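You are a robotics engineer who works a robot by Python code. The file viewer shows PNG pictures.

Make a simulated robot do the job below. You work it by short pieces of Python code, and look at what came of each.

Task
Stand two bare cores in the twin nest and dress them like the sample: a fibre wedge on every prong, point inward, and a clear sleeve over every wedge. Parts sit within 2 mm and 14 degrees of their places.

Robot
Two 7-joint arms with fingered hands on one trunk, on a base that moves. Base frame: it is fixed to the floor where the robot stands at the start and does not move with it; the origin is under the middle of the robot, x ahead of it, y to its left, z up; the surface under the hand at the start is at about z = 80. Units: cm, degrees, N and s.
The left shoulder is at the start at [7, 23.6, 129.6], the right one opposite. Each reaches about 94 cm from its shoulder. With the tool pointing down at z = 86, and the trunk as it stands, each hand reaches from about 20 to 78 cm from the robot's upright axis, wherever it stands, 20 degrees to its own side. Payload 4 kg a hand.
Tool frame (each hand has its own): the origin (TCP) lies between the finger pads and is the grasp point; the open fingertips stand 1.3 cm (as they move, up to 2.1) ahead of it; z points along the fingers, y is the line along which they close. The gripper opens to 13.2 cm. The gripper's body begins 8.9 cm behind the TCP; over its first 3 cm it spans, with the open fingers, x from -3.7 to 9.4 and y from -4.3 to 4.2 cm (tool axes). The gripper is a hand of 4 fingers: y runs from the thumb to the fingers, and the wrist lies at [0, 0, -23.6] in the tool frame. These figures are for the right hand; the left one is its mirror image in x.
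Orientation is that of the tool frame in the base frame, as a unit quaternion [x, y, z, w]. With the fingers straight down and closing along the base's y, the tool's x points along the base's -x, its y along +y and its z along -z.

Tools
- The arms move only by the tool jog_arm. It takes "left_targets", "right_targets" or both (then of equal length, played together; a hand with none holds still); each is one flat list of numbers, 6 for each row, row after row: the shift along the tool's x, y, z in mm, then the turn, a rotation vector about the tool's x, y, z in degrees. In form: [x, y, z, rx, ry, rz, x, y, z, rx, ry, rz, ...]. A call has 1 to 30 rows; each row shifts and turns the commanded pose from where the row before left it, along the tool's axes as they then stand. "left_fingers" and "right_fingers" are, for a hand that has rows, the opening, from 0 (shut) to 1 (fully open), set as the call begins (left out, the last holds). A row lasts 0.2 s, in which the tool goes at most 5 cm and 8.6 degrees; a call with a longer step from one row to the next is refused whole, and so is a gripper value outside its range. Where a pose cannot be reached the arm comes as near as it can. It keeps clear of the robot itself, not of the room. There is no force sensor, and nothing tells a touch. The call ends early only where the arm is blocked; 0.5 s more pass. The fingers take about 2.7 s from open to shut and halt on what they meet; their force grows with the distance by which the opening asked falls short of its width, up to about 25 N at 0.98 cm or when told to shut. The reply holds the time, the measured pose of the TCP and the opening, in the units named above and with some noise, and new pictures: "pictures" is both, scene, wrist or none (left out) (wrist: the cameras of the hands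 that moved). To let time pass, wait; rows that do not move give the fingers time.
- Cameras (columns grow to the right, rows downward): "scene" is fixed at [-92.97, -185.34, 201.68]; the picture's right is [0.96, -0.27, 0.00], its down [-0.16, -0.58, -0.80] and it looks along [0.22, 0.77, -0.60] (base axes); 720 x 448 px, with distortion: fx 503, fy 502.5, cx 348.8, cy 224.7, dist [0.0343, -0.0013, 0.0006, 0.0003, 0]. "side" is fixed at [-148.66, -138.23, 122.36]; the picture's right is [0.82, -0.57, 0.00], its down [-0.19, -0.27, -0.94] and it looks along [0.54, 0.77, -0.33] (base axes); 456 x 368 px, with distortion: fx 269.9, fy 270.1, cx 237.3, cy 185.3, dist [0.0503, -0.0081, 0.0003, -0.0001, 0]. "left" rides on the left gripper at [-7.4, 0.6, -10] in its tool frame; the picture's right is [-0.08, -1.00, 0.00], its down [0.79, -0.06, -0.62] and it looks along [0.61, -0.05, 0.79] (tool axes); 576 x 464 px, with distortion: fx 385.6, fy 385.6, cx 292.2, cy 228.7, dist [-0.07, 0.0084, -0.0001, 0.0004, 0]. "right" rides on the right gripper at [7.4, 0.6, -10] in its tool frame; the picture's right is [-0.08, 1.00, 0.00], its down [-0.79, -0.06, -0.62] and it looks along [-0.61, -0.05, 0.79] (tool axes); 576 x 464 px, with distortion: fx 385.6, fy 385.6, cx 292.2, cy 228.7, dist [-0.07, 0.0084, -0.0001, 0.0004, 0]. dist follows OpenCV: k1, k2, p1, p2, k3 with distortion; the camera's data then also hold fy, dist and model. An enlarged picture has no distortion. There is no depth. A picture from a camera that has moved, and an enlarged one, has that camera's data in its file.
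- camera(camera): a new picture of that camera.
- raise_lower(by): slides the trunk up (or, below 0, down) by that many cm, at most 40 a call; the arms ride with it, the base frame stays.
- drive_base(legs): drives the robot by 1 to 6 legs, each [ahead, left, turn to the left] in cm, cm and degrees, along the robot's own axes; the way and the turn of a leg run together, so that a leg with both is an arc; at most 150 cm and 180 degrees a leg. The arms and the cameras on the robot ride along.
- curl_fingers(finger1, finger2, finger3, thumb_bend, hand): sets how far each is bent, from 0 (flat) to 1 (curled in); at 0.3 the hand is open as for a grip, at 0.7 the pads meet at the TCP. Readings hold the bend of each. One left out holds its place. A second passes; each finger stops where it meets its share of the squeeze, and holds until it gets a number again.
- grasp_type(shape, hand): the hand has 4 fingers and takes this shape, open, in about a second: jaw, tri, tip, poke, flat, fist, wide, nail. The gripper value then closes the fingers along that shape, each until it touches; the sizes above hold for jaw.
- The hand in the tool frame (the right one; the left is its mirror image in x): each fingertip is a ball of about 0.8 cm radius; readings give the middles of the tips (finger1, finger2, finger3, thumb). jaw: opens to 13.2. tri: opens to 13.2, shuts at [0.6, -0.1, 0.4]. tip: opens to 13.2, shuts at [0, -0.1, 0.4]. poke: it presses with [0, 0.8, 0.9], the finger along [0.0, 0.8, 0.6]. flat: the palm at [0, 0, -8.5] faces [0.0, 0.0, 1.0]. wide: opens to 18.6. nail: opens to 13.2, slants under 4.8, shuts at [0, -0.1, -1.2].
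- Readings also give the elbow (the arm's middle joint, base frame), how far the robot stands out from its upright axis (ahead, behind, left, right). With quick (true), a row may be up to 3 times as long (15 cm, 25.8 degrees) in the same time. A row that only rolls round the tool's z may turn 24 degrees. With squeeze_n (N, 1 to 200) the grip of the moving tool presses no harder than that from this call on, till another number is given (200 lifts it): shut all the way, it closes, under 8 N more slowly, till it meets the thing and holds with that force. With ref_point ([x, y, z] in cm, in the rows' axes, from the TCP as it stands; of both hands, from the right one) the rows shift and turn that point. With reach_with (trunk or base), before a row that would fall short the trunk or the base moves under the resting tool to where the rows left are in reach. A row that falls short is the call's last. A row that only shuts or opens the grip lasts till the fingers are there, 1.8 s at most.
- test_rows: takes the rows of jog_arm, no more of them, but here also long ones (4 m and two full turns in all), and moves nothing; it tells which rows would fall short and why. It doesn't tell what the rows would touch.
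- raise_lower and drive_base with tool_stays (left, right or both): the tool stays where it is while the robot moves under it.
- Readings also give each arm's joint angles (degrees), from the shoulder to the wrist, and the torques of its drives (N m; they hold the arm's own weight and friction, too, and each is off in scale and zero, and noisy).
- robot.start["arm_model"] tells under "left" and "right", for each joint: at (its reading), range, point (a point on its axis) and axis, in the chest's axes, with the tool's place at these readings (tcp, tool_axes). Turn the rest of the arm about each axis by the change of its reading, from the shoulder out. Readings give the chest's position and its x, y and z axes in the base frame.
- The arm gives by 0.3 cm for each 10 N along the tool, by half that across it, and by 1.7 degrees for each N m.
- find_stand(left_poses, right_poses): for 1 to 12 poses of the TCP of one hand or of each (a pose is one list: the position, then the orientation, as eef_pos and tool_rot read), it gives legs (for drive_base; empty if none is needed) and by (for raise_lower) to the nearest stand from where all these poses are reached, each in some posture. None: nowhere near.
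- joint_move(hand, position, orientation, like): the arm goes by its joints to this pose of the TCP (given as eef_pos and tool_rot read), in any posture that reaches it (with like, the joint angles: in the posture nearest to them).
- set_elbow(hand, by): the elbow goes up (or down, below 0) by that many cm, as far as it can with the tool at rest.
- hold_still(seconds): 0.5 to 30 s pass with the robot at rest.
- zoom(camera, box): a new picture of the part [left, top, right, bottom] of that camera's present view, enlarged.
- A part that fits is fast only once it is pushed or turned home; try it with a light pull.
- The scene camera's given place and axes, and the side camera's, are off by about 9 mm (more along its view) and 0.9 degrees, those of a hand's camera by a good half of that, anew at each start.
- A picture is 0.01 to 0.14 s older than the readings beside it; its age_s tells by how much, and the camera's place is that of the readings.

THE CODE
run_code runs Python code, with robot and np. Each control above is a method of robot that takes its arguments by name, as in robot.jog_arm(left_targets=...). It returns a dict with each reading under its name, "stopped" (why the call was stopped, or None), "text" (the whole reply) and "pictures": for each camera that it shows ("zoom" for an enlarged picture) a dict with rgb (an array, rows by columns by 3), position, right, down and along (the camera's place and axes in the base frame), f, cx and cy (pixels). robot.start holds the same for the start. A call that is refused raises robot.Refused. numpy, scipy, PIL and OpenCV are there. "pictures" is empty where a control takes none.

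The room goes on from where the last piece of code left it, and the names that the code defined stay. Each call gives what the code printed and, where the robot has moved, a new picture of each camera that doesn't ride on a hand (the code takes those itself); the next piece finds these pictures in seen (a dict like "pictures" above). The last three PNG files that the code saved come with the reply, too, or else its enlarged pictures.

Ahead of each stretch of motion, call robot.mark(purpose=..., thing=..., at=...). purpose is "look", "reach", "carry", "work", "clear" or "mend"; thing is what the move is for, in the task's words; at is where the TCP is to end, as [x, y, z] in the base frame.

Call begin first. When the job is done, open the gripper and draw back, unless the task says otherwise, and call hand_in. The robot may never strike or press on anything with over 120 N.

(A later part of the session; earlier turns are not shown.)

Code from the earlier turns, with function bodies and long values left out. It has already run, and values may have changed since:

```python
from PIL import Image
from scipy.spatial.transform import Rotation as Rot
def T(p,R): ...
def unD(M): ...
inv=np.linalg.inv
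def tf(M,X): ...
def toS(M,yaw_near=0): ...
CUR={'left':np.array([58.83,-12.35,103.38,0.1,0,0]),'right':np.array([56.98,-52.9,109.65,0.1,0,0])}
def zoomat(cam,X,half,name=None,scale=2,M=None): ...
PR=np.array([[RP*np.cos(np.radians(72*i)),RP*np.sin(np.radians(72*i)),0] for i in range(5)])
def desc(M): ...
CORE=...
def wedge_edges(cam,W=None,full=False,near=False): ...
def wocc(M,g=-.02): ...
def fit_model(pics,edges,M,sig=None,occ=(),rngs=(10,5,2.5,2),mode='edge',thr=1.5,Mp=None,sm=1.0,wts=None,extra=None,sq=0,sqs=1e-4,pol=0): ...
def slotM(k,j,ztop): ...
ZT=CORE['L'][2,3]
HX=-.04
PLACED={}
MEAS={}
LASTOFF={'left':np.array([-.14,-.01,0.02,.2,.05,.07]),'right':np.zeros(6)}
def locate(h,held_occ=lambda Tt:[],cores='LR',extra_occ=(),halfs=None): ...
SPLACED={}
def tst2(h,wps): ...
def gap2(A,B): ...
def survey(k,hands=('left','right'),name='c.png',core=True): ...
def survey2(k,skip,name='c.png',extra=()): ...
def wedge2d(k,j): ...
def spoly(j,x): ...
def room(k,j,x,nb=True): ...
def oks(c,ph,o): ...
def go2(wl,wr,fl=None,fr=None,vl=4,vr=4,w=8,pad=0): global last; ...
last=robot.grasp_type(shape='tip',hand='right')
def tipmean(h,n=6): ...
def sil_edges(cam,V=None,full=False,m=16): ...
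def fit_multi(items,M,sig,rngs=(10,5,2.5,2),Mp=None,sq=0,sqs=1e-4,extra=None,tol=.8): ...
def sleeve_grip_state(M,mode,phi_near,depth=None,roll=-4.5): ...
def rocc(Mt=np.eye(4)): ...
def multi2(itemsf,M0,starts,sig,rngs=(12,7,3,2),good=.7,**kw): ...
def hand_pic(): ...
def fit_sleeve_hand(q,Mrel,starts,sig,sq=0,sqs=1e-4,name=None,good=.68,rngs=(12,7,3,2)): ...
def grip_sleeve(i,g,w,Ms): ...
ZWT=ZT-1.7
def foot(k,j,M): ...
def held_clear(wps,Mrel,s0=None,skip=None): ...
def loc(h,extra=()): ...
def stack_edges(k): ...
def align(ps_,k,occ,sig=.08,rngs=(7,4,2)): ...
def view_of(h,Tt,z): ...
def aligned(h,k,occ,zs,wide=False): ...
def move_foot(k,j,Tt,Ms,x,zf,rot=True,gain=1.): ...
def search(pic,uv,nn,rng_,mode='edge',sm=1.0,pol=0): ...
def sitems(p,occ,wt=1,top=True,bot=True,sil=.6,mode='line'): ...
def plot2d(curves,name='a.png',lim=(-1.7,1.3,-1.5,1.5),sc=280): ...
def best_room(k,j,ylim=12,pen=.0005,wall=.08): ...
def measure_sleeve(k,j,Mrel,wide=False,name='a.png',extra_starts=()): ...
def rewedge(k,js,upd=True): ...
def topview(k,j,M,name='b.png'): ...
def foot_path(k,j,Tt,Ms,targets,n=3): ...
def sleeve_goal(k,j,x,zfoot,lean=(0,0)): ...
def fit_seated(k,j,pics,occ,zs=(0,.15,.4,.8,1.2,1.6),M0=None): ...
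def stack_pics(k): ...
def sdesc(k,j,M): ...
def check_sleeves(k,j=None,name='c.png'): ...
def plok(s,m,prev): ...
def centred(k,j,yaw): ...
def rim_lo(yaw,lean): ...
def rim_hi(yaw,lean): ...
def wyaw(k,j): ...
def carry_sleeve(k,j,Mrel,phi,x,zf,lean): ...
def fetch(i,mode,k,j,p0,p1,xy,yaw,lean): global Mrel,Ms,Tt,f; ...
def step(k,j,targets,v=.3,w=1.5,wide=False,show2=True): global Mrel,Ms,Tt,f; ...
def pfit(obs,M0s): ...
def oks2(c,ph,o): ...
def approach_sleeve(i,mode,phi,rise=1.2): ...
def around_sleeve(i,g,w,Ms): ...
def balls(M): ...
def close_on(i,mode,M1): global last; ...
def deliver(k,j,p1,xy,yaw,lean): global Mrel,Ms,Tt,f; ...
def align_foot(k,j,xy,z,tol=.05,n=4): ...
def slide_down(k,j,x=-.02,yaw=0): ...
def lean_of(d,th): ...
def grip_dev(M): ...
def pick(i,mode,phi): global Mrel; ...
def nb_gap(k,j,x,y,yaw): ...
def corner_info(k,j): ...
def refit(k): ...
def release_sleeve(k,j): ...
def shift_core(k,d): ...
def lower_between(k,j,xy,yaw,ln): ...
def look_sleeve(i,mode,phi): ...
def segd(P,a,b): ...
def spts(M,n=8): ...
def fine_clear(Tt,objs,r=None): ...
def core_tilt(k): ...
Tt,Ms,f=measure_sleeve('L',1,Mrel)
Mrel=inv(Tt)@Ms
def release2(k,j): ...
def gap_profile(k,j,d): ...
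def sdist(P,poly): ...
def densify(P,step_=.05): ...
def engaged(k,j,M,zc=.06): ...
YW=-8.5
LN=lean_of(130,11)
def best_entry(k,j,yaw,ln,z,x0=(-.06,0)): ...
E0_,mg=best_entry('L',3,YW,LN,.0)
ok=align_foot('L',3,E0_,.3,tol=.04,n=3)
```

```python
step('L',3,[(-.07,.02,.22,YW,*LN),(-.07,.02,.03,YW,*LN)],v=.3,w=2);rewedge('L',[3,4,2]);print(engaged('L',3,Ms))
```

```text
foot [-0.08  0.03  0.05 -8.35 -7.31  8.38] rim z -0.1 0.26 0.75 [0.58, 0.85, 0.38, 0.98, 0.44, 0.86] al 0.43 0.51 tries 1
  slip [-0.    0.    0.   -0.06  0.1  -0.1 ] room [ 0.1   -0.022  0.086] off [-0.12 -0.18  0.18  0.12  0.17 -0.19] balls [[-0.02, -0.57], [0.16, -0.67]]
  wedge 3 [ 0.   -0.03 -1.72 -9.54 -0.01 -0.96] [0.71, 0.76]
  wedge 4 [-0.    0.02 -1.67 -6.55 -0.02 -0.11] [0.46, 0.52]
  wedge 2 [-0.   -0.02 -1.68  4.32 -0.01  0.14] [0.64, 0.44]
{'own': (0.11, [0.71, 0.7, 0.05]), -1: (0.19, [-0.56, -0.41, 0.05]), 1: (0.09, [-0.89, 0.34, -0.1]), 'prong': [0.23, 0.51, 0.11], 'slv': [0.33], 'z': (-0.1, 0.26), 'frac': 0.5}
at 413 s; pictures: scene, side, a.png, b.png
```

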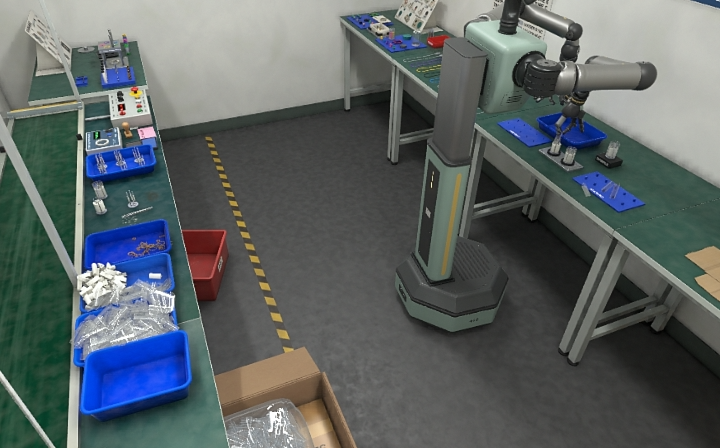

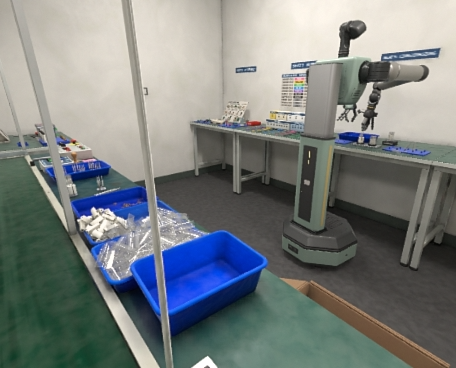

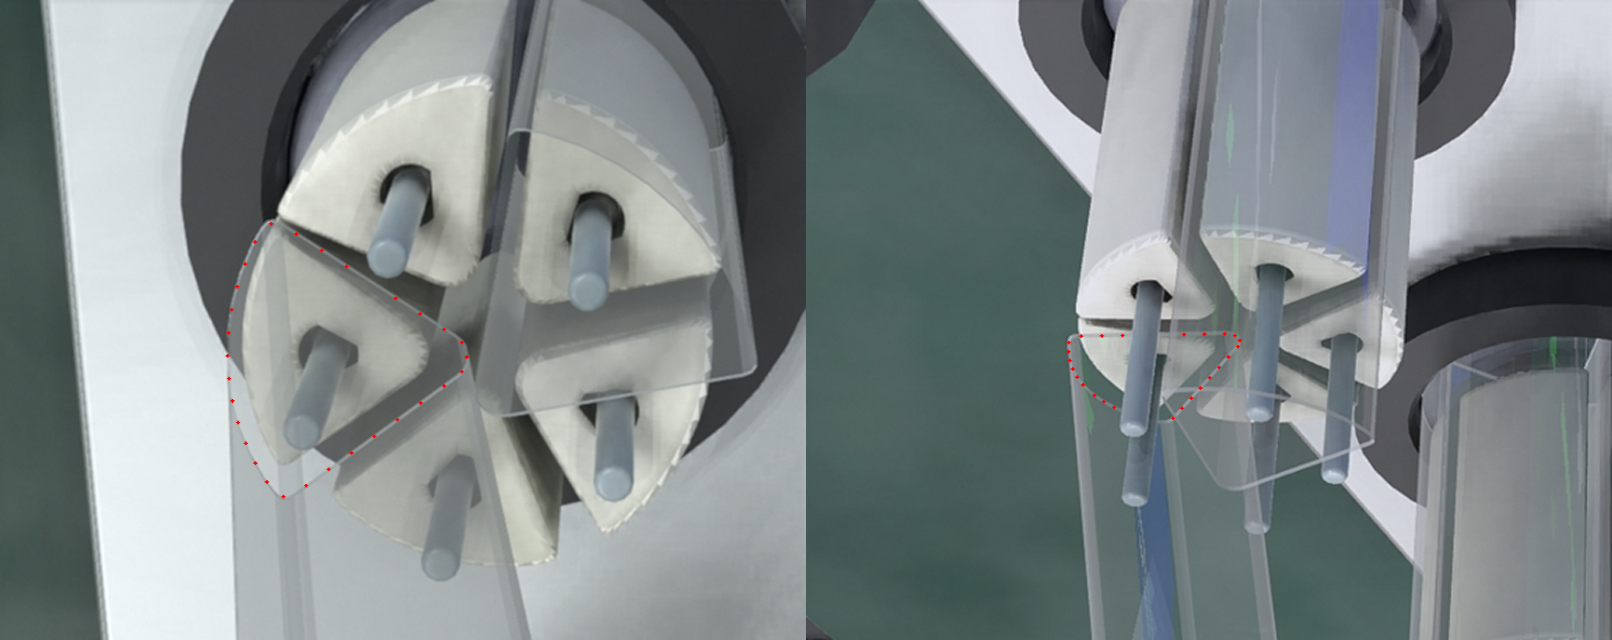

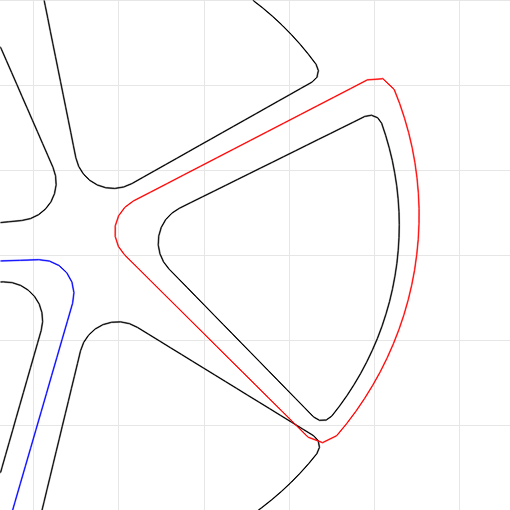

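```python
def core_tilt(k,show_=True):
    ro=MEAS['ro'];keep=LASTOFF['left'].copy();n,Th=locate('left',cores='',extra_occ=ro);LASTOFF['left']=keep
    p=view_of('left',Th,zoomat('left',CORE[k][:3,3]+[0,0,-2.4],70));c=CORE[k][:3,3]+[0,0,-6.5];M0=T(c,np.eye(3));E0=stack_edges(k)
    def E(cl): P,t=E0(cl+c);return P-c,t
    M,info=fit_multi([(p,E,'edge',1.,1,ro)],M0,[.1,.1,.01,2,2,2],rngs=(12,7,4,2));d=unD(inv(M0)@M);za=M[:3,2]
    print('stack',d.round(2),info['inl'],'tilt %.2f toward %.0f'%(np.degrees(np.hypot(*za[:2])),np.degrees(np.arctan2(za[1],za[0]))%360))
    return p
p=core_tilt('L')
c=tf(slotM('L',3,ZWT),[-.3,0,0])
za=zoomat('right',c,36);zb=zoomat('left',c,32)
Image.fromarray(np.hstack([np.array(Image.fromarray(z['rgb']).resize((900,725))) for z in (za,zb)])).save('a.png')
```

```text
L171 fit 0.69 272 tool-cmd [-0.15  0.2  -0.04  0.12 -0.11  0.01]
stack [-0.04 -0.02 -0.02 -0.21  0.19 -0.11] 0.71 tilt 0.28 toward 48
at 413 s; pictures: a.png
```

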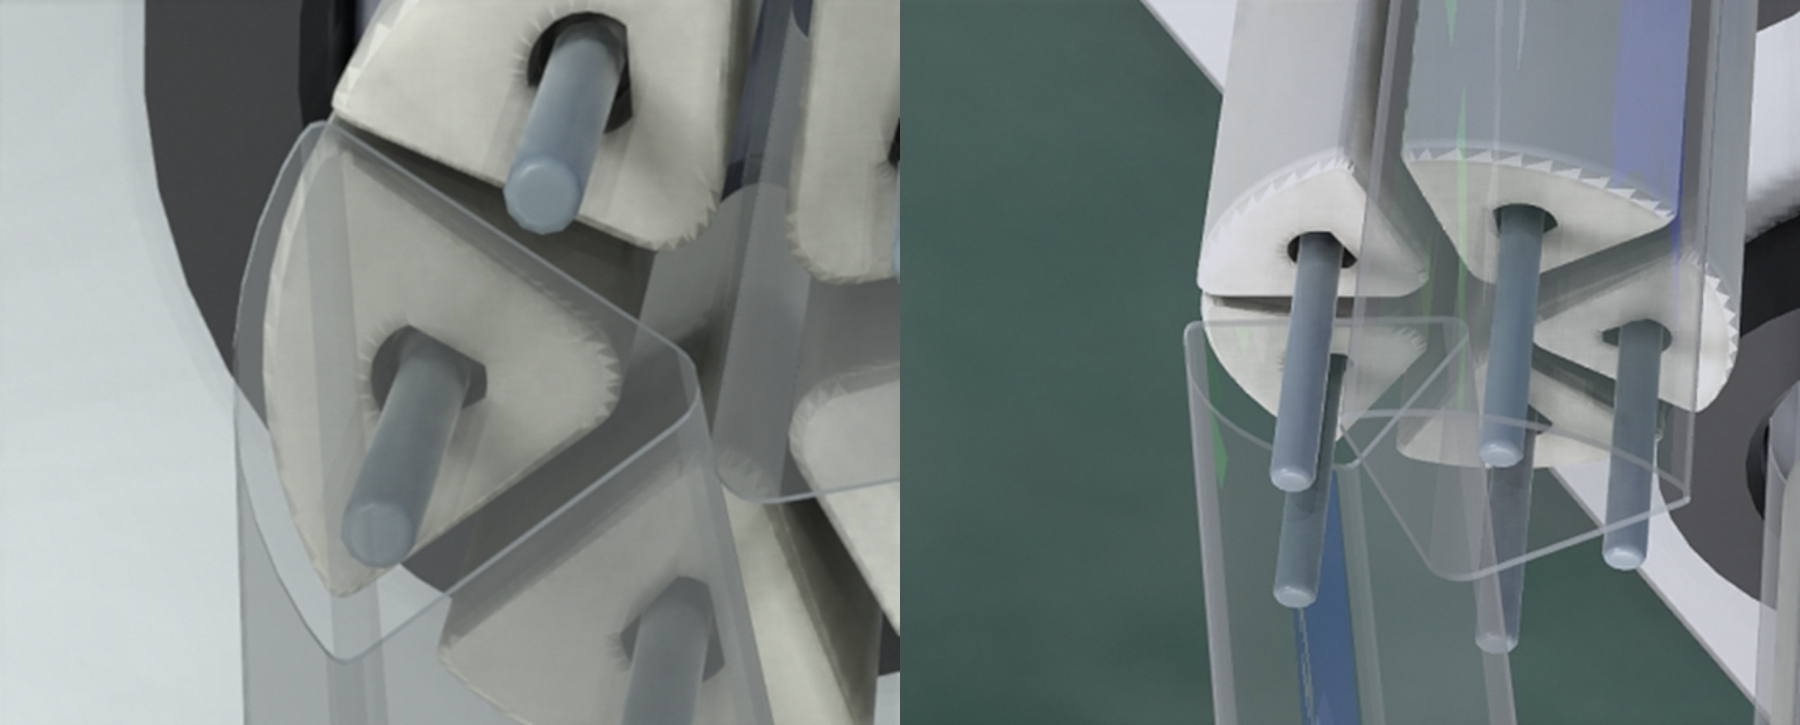

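```python
robot.mark(purpose='work',thing='clear sleeve',at=[float(x) for x in CUR['right'][:3]])
step('L',3,[(-.07,.02,-.01,YW,*LN),(-.05,0,-.01,-3,*LN),(-.04,0,-.01,1.5,*LN)],v=.3,w=2)
def rewedge2(k,js,yaws=(0,4,8)):
    pr,pl=MEAS['pics'];ro=MEAS['ro']
    for j in js:
        M0_=PLACED[(k,j)];o2=ro+[wocc(W_) for q,W_ in PLACED.items() if q!=(k,j)]+[('cap',tf(CORE[k],c),tf(CORE[k],c+[0,0,-1.6]),.16) for c in PR];best=None;pv=T([HX,0,0],np.eye(3))
        for dy in yaws:
            M_,info=fit_model([pr,pl],wedge_edges,M0_@pv@T([0,0,0],Rot.from_euler('z',dy,degrees=True))@inv(pv),sig=[.06,.06,.06,1.,1.,4],occ=o2,rngs=(9,5,3,2),thr=1)
            if best is None or info['inl']>best[1]['inl']: best=M_,info
        M_,info=best;print('  wedge',j,desc(inv(slotM(k,j,ZT))@M_@pv).round(2),info['per'])
        if info['inl']>.35: PLACED[(k,j)]=M_
rewedge2('L',[3,4]);rewedge2('L',[2],(0,-3));topview('L',3,Ms);print(engaged('L',3,Ms));print(engaged('L',3,Ms,9))
```

```text
foot [-0.05 -0.05 -0.04 -0.19 -6.22  8.29] rim z -0.16 0.17 0.73 [0.56, 0.77, 0.5, 0.89, 0.7, 0.78] al 0.41 0.52 tries 1
  slip [ 0.02 -0.06  0.06  0.21  0.78 -1.38] room [0.032 0.045 0.111] off [-0.2  -0.19  0.11 -0.08  0.16 -0.12] balls [[0.0, -0.65], [0.26, -0.71]]
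  wedge 3 [-0.02 -0.07 -1.81  0.33 -0.57 -0.77] [0.67, 0.63]
  wedge 4 [ 0.    0.02 -1.68 -7.1  -0.21 -0.14] [0.62, 0.43]
  wedge 2 [ 0.   -0.02 -1.67  4.94  0.16 -0.05] [0.52, 0.36]
{'own': (0.12, [-0.74, -0.35, -0.07]), -1: (0.08, [-0.19, -0.76, 0.05]), 1: (0.12, [0.2, 0.91, -0.15]), 'prong': [0.32, 0.54, 0.21], 'slv': [0.23], 'z': (-0.16, 0.17), 'frac': 0.69}
{'own': (0.12, [-0.74, -0.35, -0.07]), -1: (0.04, [0.17, -1.02, 0.13]), 1: (0.12, [0.2, 0.91, -0.15]), 'prong': [0.32, 0.54, 0.21], 'slv': [0.23], 'z': (-0.16, 0.17), 'frac': 1.0}
at 415 s; pictures: scene, side, a.png, b.png
```

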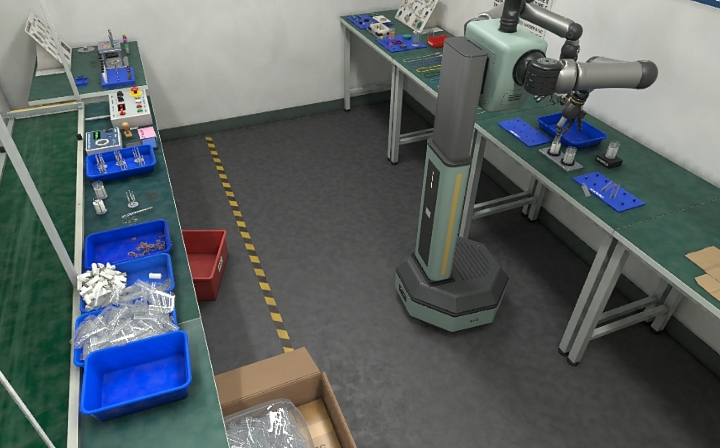

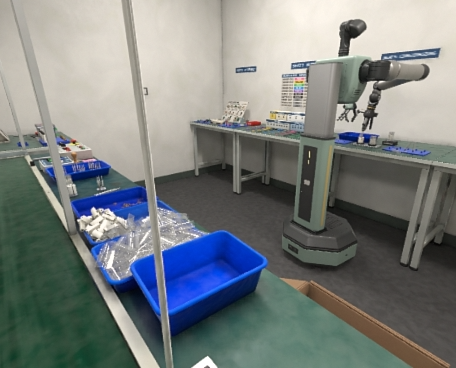

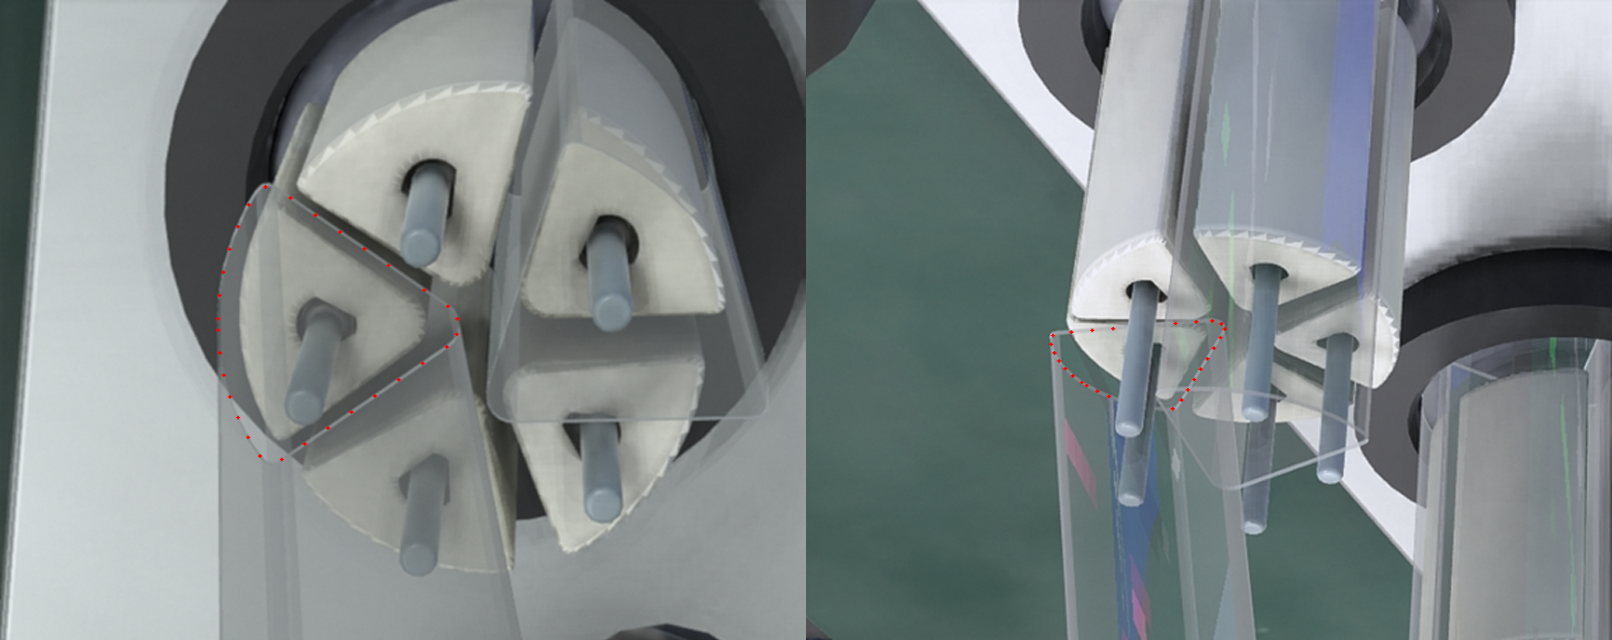

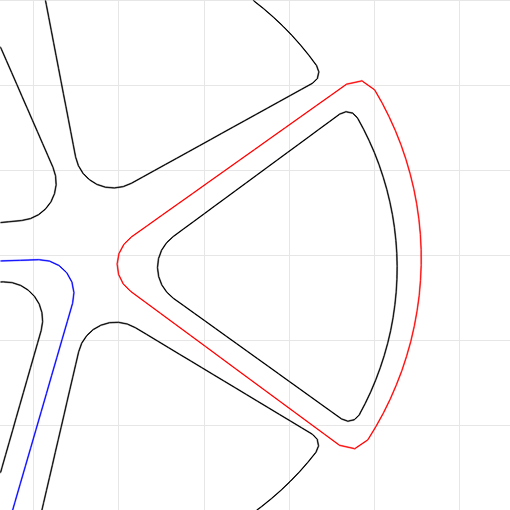

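```python
robot.mark(purpose='mend',thing='clear sleeve',at=[float(x) for x in CUR['right'][:3]+[0,0,.3]])
step('L',3,[(f[0],f[1],.28,f[3],f[4],f[5]),(-.09,-.08,.28,0,f[4],f[5])],v=.3,w=2)
rewedge2('L',[3,4,2],(0,));topview('L',3,Ms);print(engaged('L',3,T([0,0,-f[2]],np.eye(3))@Ms));corner_info('L',3);print(gap_profile('L',2,1))
```

```text
foot [-0.05 -0.04  0.3  -0.24 -6.94  7.9 ] rim z 0.17 0.5 0.77 [0.56, 0.79, 0.38, 0.95, 0.86, 0.88] al 0.41 0.54 tries 1
  slip [-0.01  0.   -0.02  0.35 -0.76  0.01] room [0.105 0.057 0.09 ] off [-0.16 -0.18  0.15 -0.43  0.17 -0.2 ] balls [[-0.01, -0.61], [0.25, -0.71]]
  wedge 3 [ 0.04 -0.02 -1.74  1.46 -0.04 -0.32] [0.66, 0.76]
  wedge 4 [-0.    0.02 -1.67 -6.87 -0.14  0.07] [0.56, 0.64]
  wedge 2 [ 0.   -0.02 -1.67  5.    0.17 -0.07] [0.53, 0.65]
{'own': (0.08, [0.76, 0.26, 0.06]), -1: (0.1, [-0.31, -0.66, 0.06]), 1: (0.11, [0.2, 0.93, -0.1]), 'prong': [0.3, 0.53, 0.2], 'slv': [0.21], 'z': (-0.13, 0.21), 'frac': 0.62}
   {'arc': (0.07, 0.4), 'arcP': (0.11, 0.24), 'flatPc': (0.12, 0.19), 'flatPa': (0.17, 0.17), 'apex': (0.3, 0.18), 'flatMa': (0.19, 0.23), 'flatMc': (0.21, 0.47), 'arcM': (0.08, 0.5)}
[(0.5, 0.35), (0.7, 0.32), (0.9, 0.31), (1.1, 0.29), (1.3, 0.28), (1.5, 0.27), (1.7, 0.26)]
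at 416 s; pictures: scene, side, a.png, b.png
```

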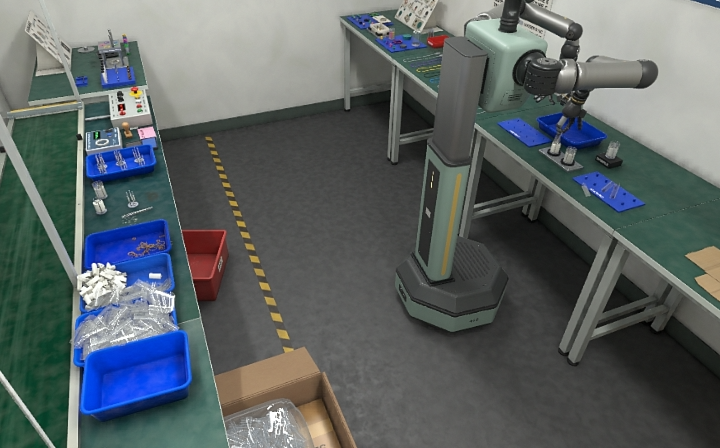

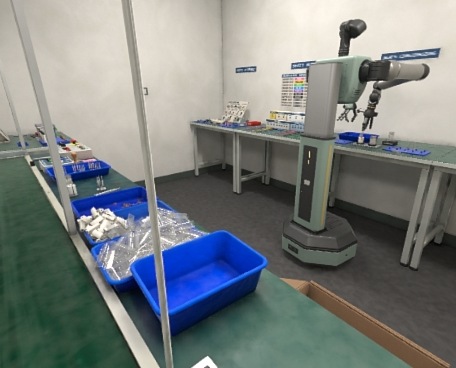

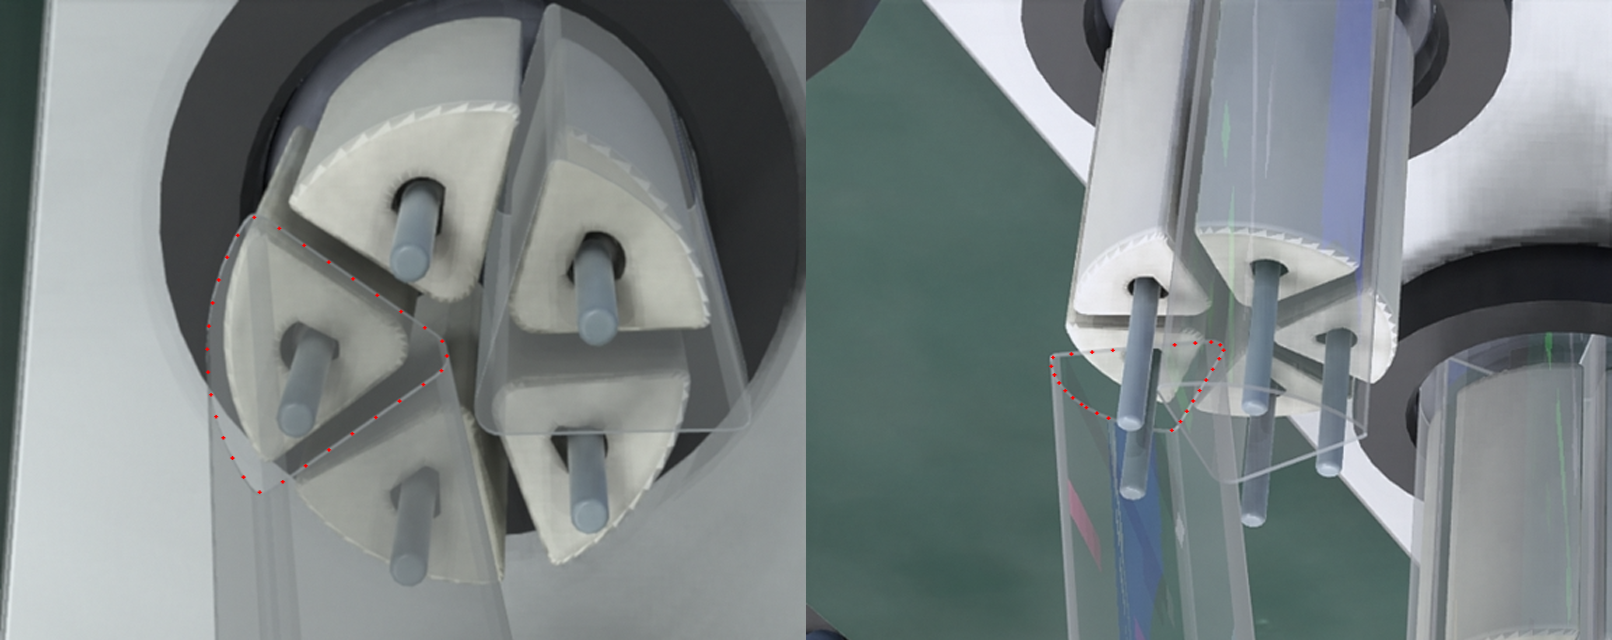

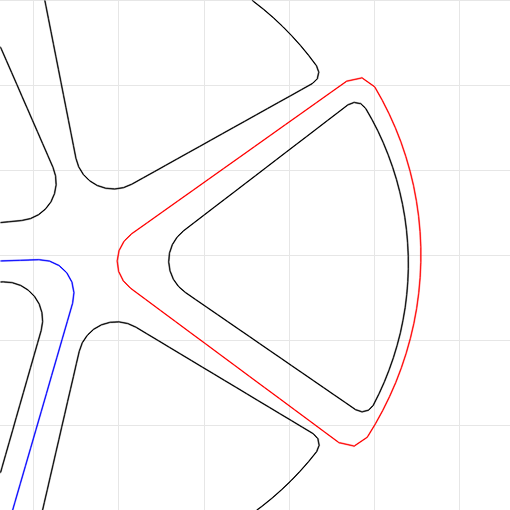

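```python
robot.mark(purpose='carry',thing='clear sleeve',at=[float(x) for x in CUR['right'][:3]+[0,0,-2.8]])
LN=(-8.5,6.)
step('L',3,[(-.05,-.015,.19,.8,*LN)],v=.3,w=2);rewedge2('L',[3],(0,));corner_info('L',3);print(engaged('L',3,T([0,0,-f[2]+.05],np.eye(3))@Ms))
```

```text
foot [-0.07 -0.1   0.26  0.81 -8.17  6.15] rim z 0.11 0.45 0.78 [0.59, 0.83, 0.5, 0.93, 0.86, 0.84] al 0.5 0.63 tries 1
  slip [ 0.   -0.01  0.01  0.02  0.   -0.02] room [0.046 0.003 0.114] off [-0.19 -0.12  0.21 -0.4  -0.17 -0.06] balls [[-0.0, -0.61], [0.25, -0.72]]
  wedge 3 [ 0.04 -0.02 -1.73  1.84 -0.09 -0.47] [0.65, 0.74]
   {'arc': (0.06, 0.38), 'arcP': (0.06, 0.24), 'flatPc': (0.1, 0.19), 'flatPa': (0.15, 0.12), 'apex': (0.32, 0.12), 'flatMa': (0.24, 0.17), 'flatMc': (0.26, 0.41), 'arcM': (0.1, 0.44)}
{'own': (0.05, [0.58, 0.73, 0.05]), -1: (0.05, [-0.43, -0.64, 0.06]), 1: (0.13, [0.2, 0.9, -0.02]), 'prong': [0.27, 0.42, 0.27], 'slv': [0.07], 'z': (-0.09, 0.24), 'frac': 0.5}
at 417 s; pictures: scene, side, a.png, b.png
```

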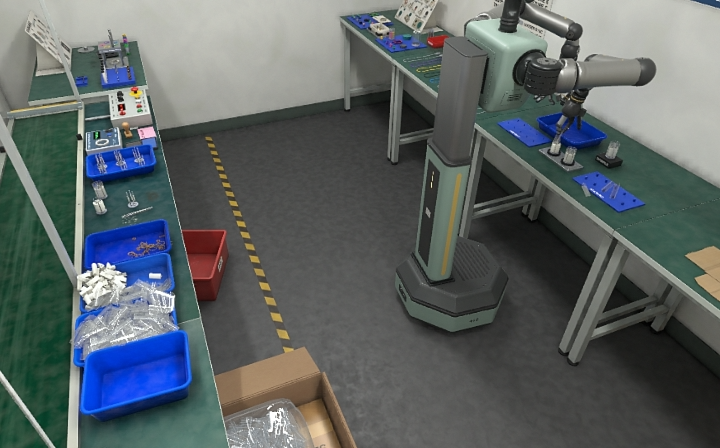

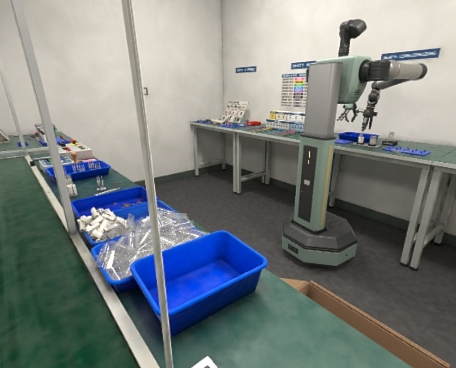

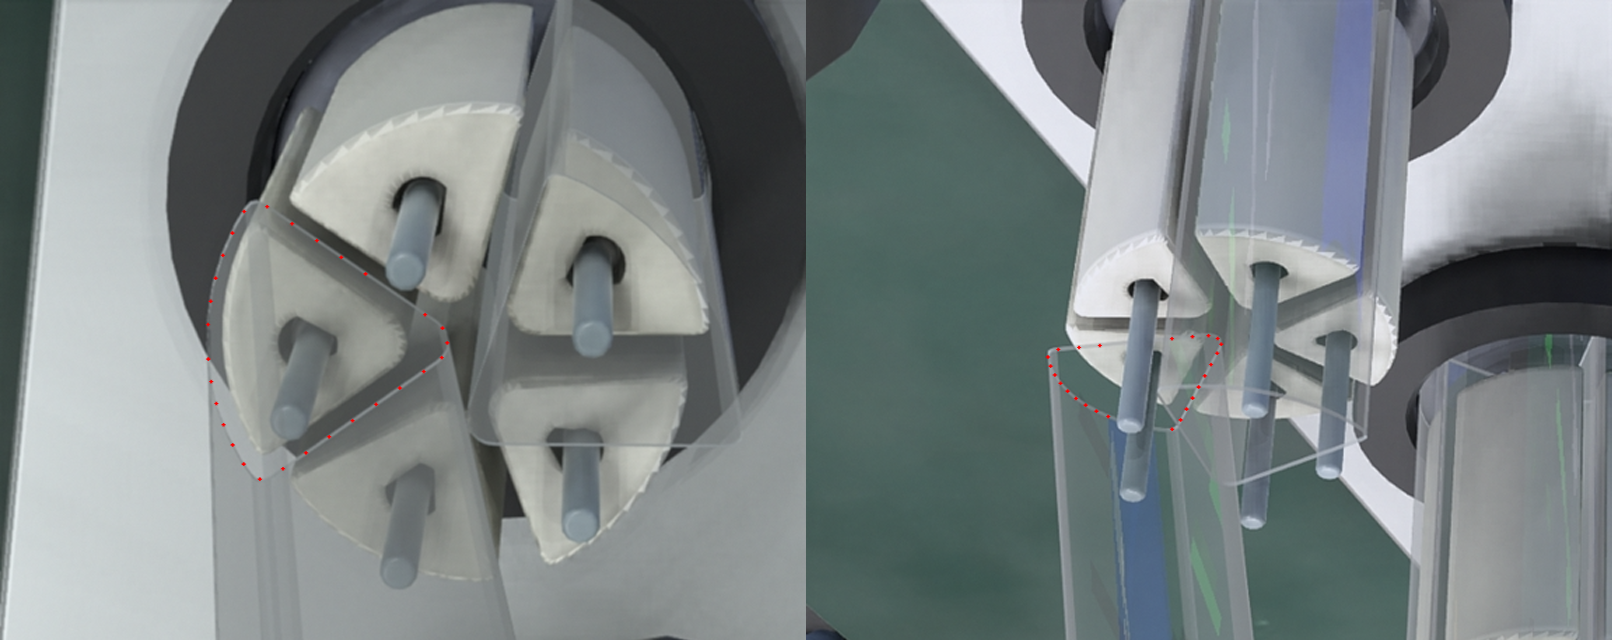

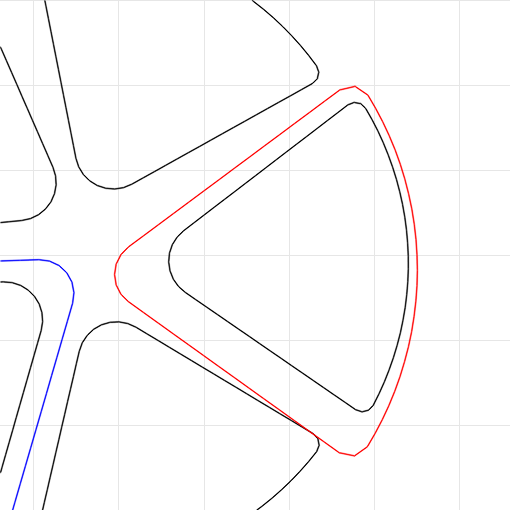

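```python
step('L',3,[(-.055,-.005,.24,1.,*LN)],v=.3,w=2);corner_info('L',3)
o=engaged('L',3,T([0,0,-f[2]+.08],np.eye(3))@Ms);print(o)
if abs(f[1]+.005)<.04 and -.1<f[0]<-.02:
    step('L',3,[(f[0],f[1],.05,1.,*LN)],v=.3,w=2);rewedge2('L',[3],(0,));corner_info('L',3);print(engaged('L',3,Ms))
```

```text
foot [-0.03  0.03  0.19  1.36 -8.89  5.83] rim z 0.03 0.38 0.8 [0.82, 0.81, 0.57, 0.92, 0.71, 0.76] al 0.49 0.64 tries 1
  slip [-0.   -0.01  0.02 -0.01  0.    0.02] room [0.086 0.134 0.029] off [-0.17 -0.14  0.14 -0.06  0.2  -0.15] balls [[0.01, -0.63], [0.26, -0.73]]
   {'arc': (0.1, 0.32), 'arcP': (0.15, 0.18), 'flatPc': (0.18, 0.13), 'flatPa': (0.2, 0.04), 'apex': (0.28, 0.04), 'flatMa': (0.14, 0.09), 'flatMc': (0.13, 0.34), 'arcM': (0.06, 0.38)}
{'own': (0.11, [-0.67, -0.32, 0.01]), -1: (0.19, [-0.51, -0.43, 0.05]), 1: (0.04, [0.15, 0.97, 0.01]), 'prong': [0.28, 0.52, 0.19], 'slv': [0.15], 'z': (-0.08, 0.27), 'frac': 0.44}
  foot [-0.09  0.07  0.11  0.51 -8.03  6.13] rim z -0.03 0.3 0.67 [0.58, 0.63, 0.5, 0.93, 0.69, 0.58] al 0.49 0.63 tries 1
  slip [ 0.    0.01 -0.02  0.    0.02 -0.13] room [ 0.009  0.124 -0.026] off [-0.15 -0.18  0.22 -0.4  -0.22 -0.1 ] balls [[-0.0, -0.61], [0.26, -0.71]]
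  wedge 3 [ 0.04 -0.02 -1.73  1.86 -0.05 -0.38] [0.59, 0.86]
   {'arc': (0.04, 0.23), 'arcP': (0.13, 0.09), 'flatPc': (0.23, 0.04), 'flatPa': (0.27, -0.02), 'apex': (0.34, -0.02), 'flatMa': (0.16, 0.02), 'flatMc': (0.15, 0.26), 'arcM': (-0.01, 0.3)}
{'own': (0.12, [-0.73, -0.27, 0.06]), -1: (0.22, [-0.73, -0.27, 0.06]), 1: (-0.01, [0.11, 1.01, 0.04]), 'prong': [0.25, 0.54, 0.14], 'slv': [0.19], 'z': (-0.03, 0.3), 'frac': 0.39}
at 418 s; pictures: scene, side, a.png, b.png
```

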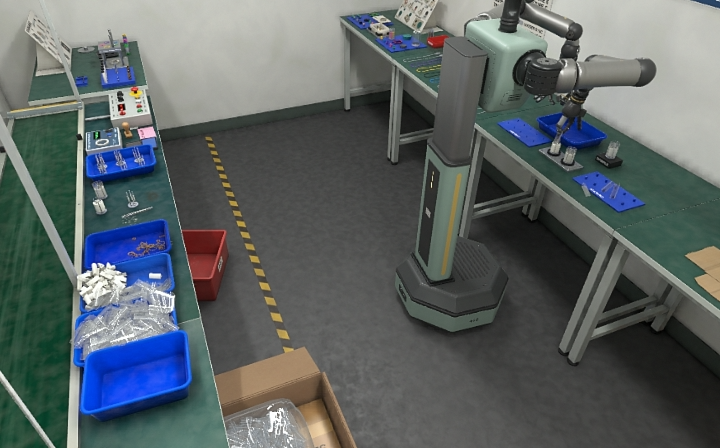

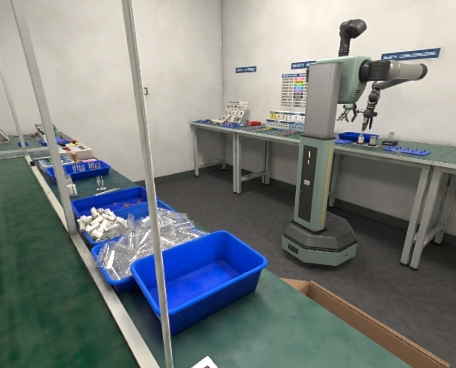

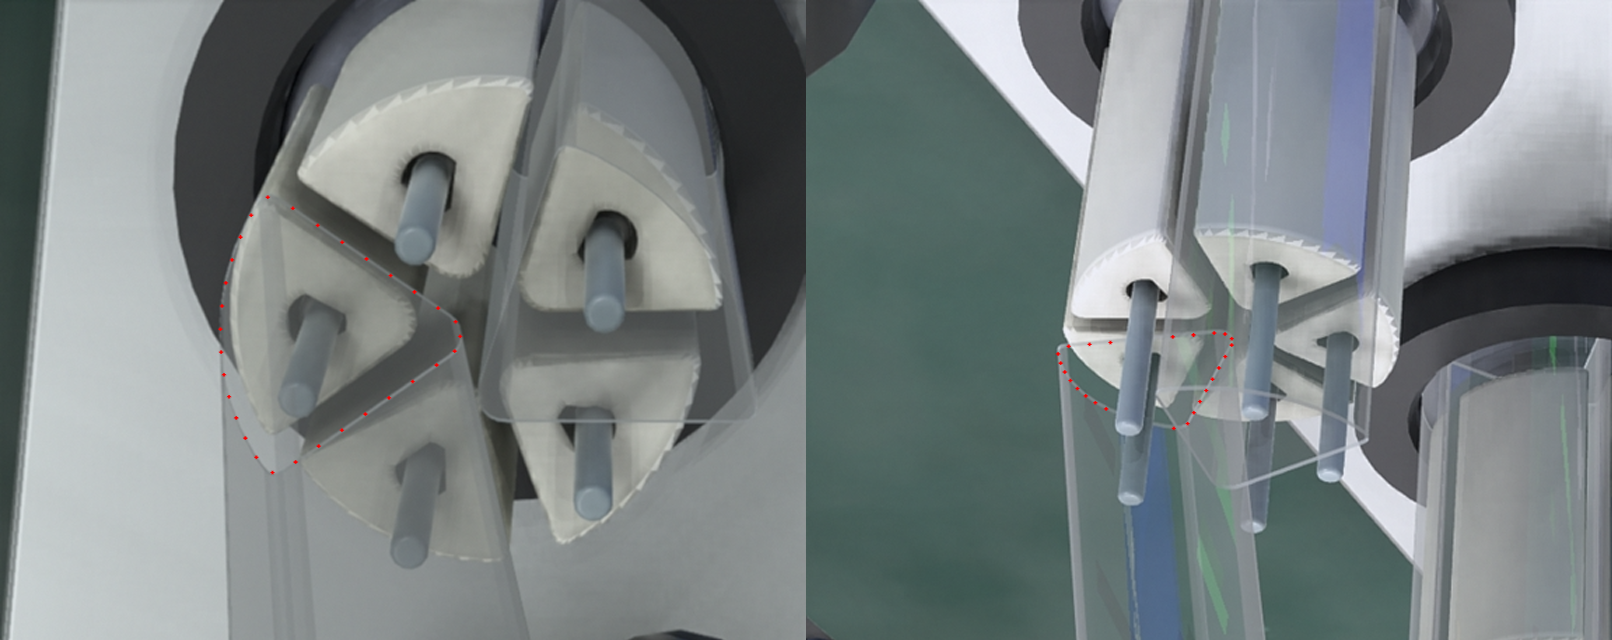

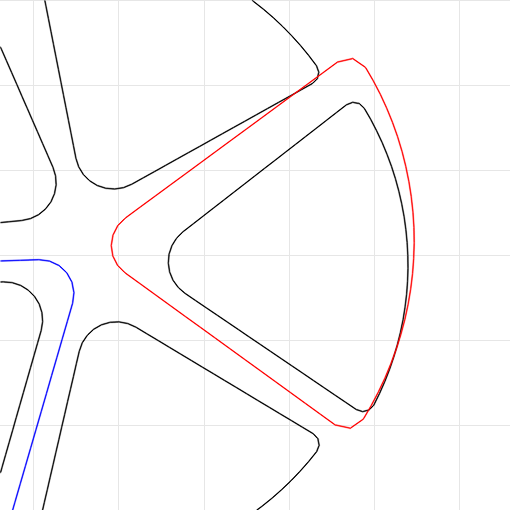

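```python
step('L',3,[(-.05,.015,.11,.8,*LN),(-.045,.01,.04,.8,*LN)],v=.3,w=2);rewedge2('L',[3,4],(0,));corner_info('L',3);print(engaged('L',3,Ms))
```

```text
foot [-0.04  0.03  0.09  0.86 -8.62  6.08] rim z -0.07 0.28 0.63 [0.64, 0.82, 0.43, 0.9, 0.22, 0.37] al 0.45 0.59 tries 1
  slip [-0.   -0.01  0.02 -0.05 -0.27  0.03] room [0.071 0.125 0.027] off [-0.14 -0.22  0.25 -0.39 -0.37 -0.08] balls [[0.01, -0.62], [0.26, -0.74]]
  wedge 3 [ 0.05 -0.   -1.71  0.96  0.11  0.01] [0.63, 0.7]
  wedge 4 [ 0.   -0.04 -1.68 -6.55  0.01 -0.84] [0.54, 0.55]
   {'arc': (0.07, 0.21), 'arcP': (0.13, 0.07), 'flatPc': (0.19, 0.02), 'flatPa': (0.2, -0.06), 'apex': (0.3, -0.06), 'flatMa': (0.16, -0.01), 'flatMc': (0.15, 0.24), 'arcM': (0.05, 0.28)}
{'own': (0.14, [-0.68, -0.31, 0.02]), -1: (0.19, [-0.56, -0.4, 0.05]), 1: (-0.0, [0.19, 1.0, 0.02]), 'prong': [0.28, 0.53, 0.18], 'slv': [0.17], 'z': (-0.07, 0.28), 'frac': 0.43}
at 418 s; pictures: scene, side, a.png, b.png
```

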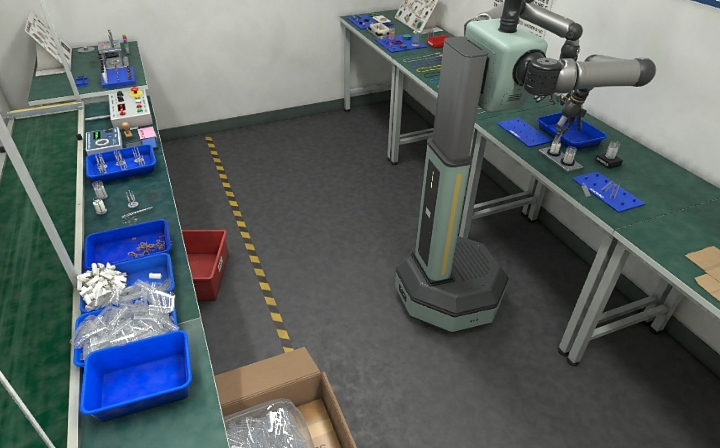

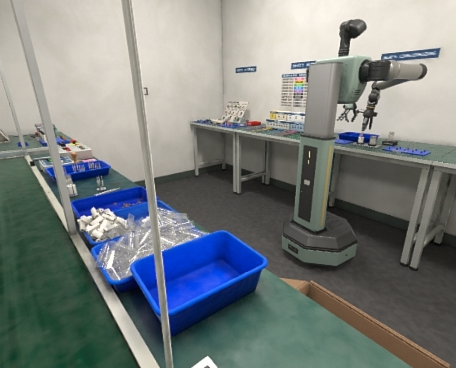

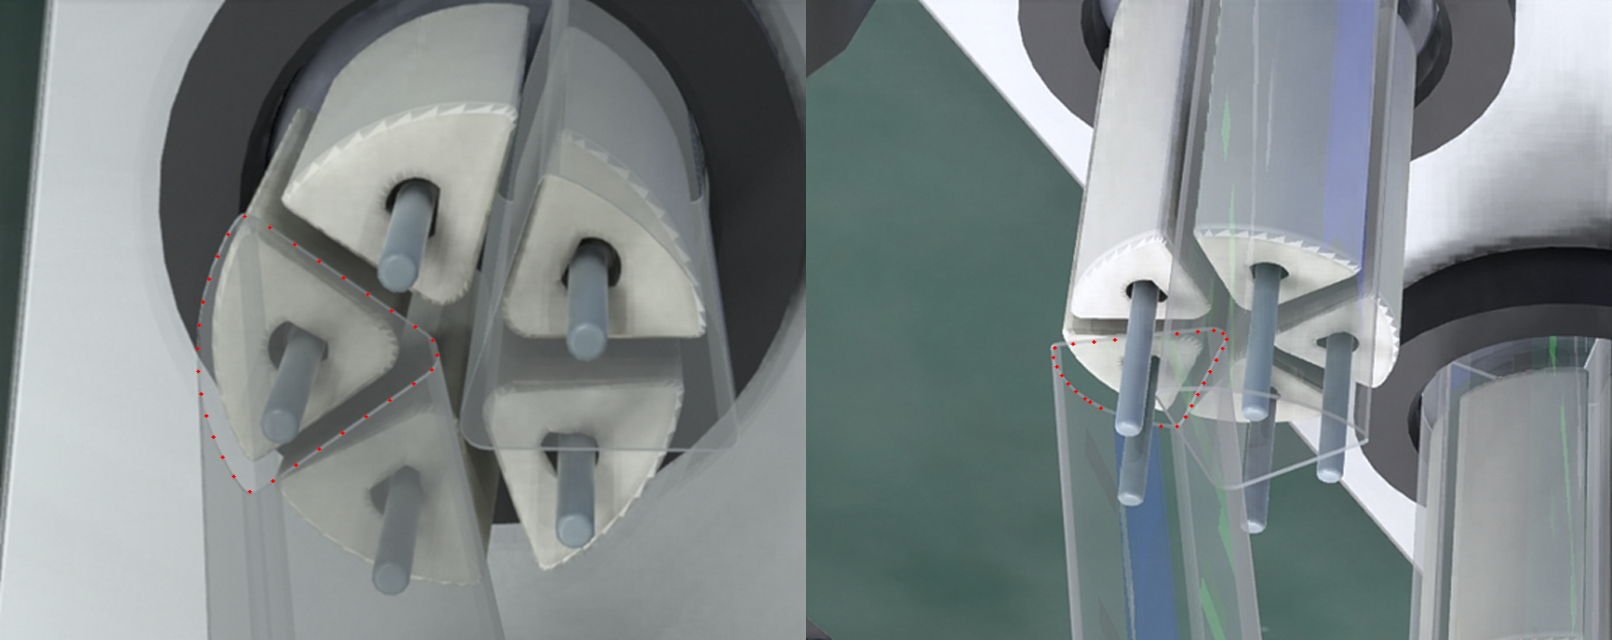

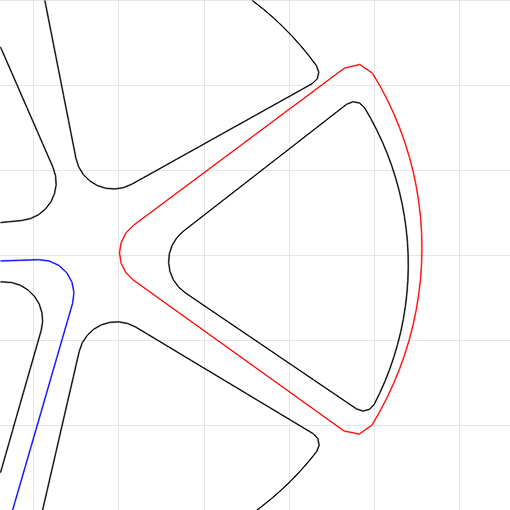

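```python
step('L',3,[(.02,-.015,.11,.3,*LN),(.03,-.02,.0,.3,*LN)],v=.3,w=2);rewedge2('L',[3,4],(0,));corner_info('L',3);print(engaged('L',3,Ms),engaged('L',3,Ms,9))
```

```text
foot [ 0.05 -0.12 -0.03  0.64 -8.82  5.54] rim z -0.19 0.15 0.79 [0.87, 0.74, 0.54, 0.92, 0.79, 0.7] al 0.38 0.58 tries 1
  slip [ 0.   -0.03  0.03  0.44  0.29  0.02] room [0.023 0.054 0.162] off [-0.16 -0.09  0.18 -0.08  0.21 -0.01] balls [[0.03, -0.67], [0.28, -0.77]]
  wedge 3 [ 0.05 -0.02 -1.67  2.04  0.35 -0.2 ] [0.56, 0.6]
  wedge 4 [-0.01  0.03 -1.67 -7.13 -0.05  0.24] [0.59, 0.45]
   {'arc': (0.16, 0.1), 'arcP': (0.14, -0.04), 'flatPc': (0.01, -0.09), 'flatPa': (0.07, -0.18), 'apex': (0.21, -0.18), 'flatMa': (0.19, -0.13), 'flatMc': (0.23, 0.11), 'arcM': (0.2, 0.15)}
{'own': (0.01, [0.32, 0.88, -0.09]), -1: (0.06, [0.08, -0.95, 0.05]), 1: (0.21, [0.24, 0.82, -0.09]), 'prong': [0.36, 0.44, 0.34], 'slv': [0.11], 'z': (-0.19, 0.15), 'frac': 0.67} {'own': (0.01, [0.32, 0.88, -0.09]), -1: (0.05, [0.16, -1.01, 0.07]), 1: (0.21, [0.24, 0.82, -0.09]), 'prong': [0.36, 0.44, 0.34], 'slv': [0.11], 'z': (-0.19, 0.15), 'frac': 1.0}
at 420 s; pictures: scene, side, a.png, b.png
```

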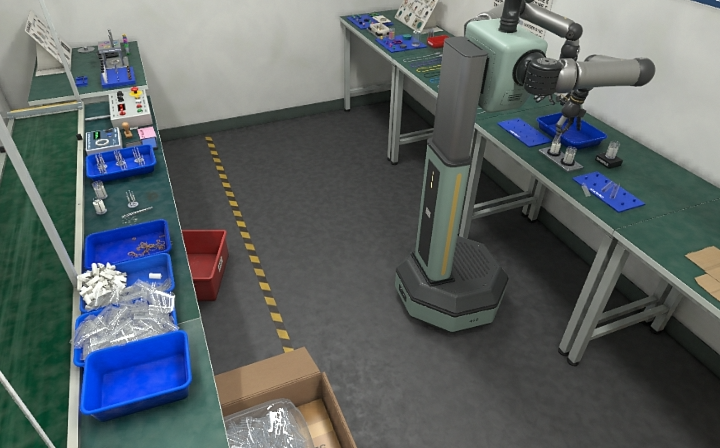

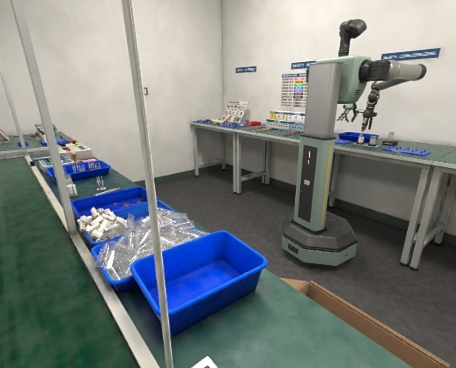

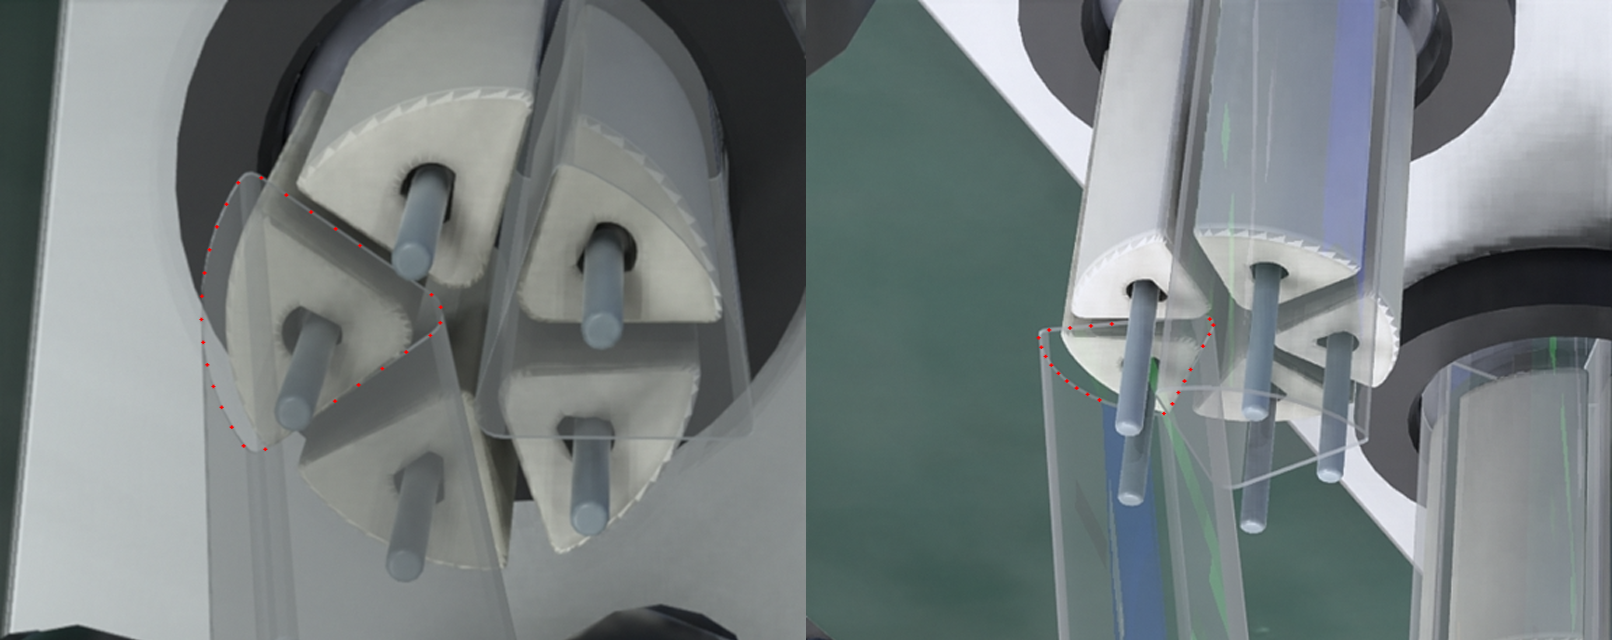

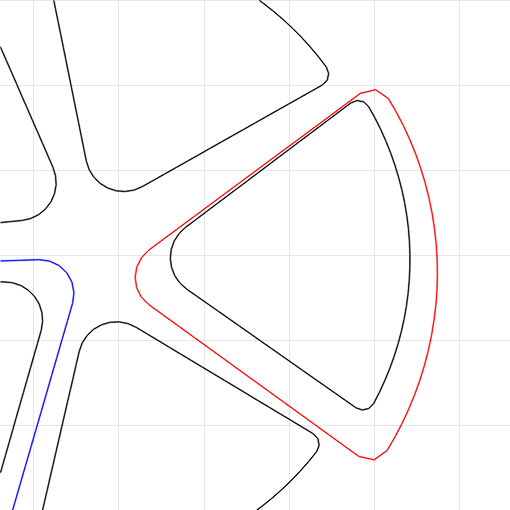

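```python
step('L',3,[(.04,-.09,-.18,.6,*LN),(.03,-.08,-.36,.6,LN[0]*.8,LN[1]*.8)],v=.3,w=2);rewedge2('L',[3,2,4],(0,));corner_info('L',3)
```

```text
foot [-0.07 -0.02 -0.36  0.95 -6.25  4.5 ] rim z -0.47 -0.22 0.7 [0.87, 0.54, 0.52, 0.79, 0.67, 0.64] al 0.34 0.45 tries 1
  slip [ 0.01 -0.01  0.03  0.33  0.39 -0.2 ] room [0.049 0.07  0.042] off [-0.11 -0.12  0.16  0.5  -0.01  0.06] balls [[0.03, -0.7], [0.3, -0.79]]
  wedge 3 [-0.    0.01 -1.72  0.66 -1.01 -0.34] [0.22, 0.56]
  wedge 2 [ 0.01 -0.02 -1.65  5.18  0.24 -0.23] [0.38, 0.54]
  wedge 4 [-0.    0.03 -1.69 -6.26 -1.03  0.4 ] [0.34, 0.44]
   {'arc': (0.1, -0.27), 'arcP': (0.11, -0.38), 'flatPc': (0.13, -0.41), 'flatPa': (0.15, -0.47), 'apex': (0.28, -0.47), 'flatMa': (0.18, -0.43), 'flatMc': (0.18, -0.25), 'arcM': (0.12, -0.22)}
at 423 s; pictures: scene, side, a.png, b.png
```

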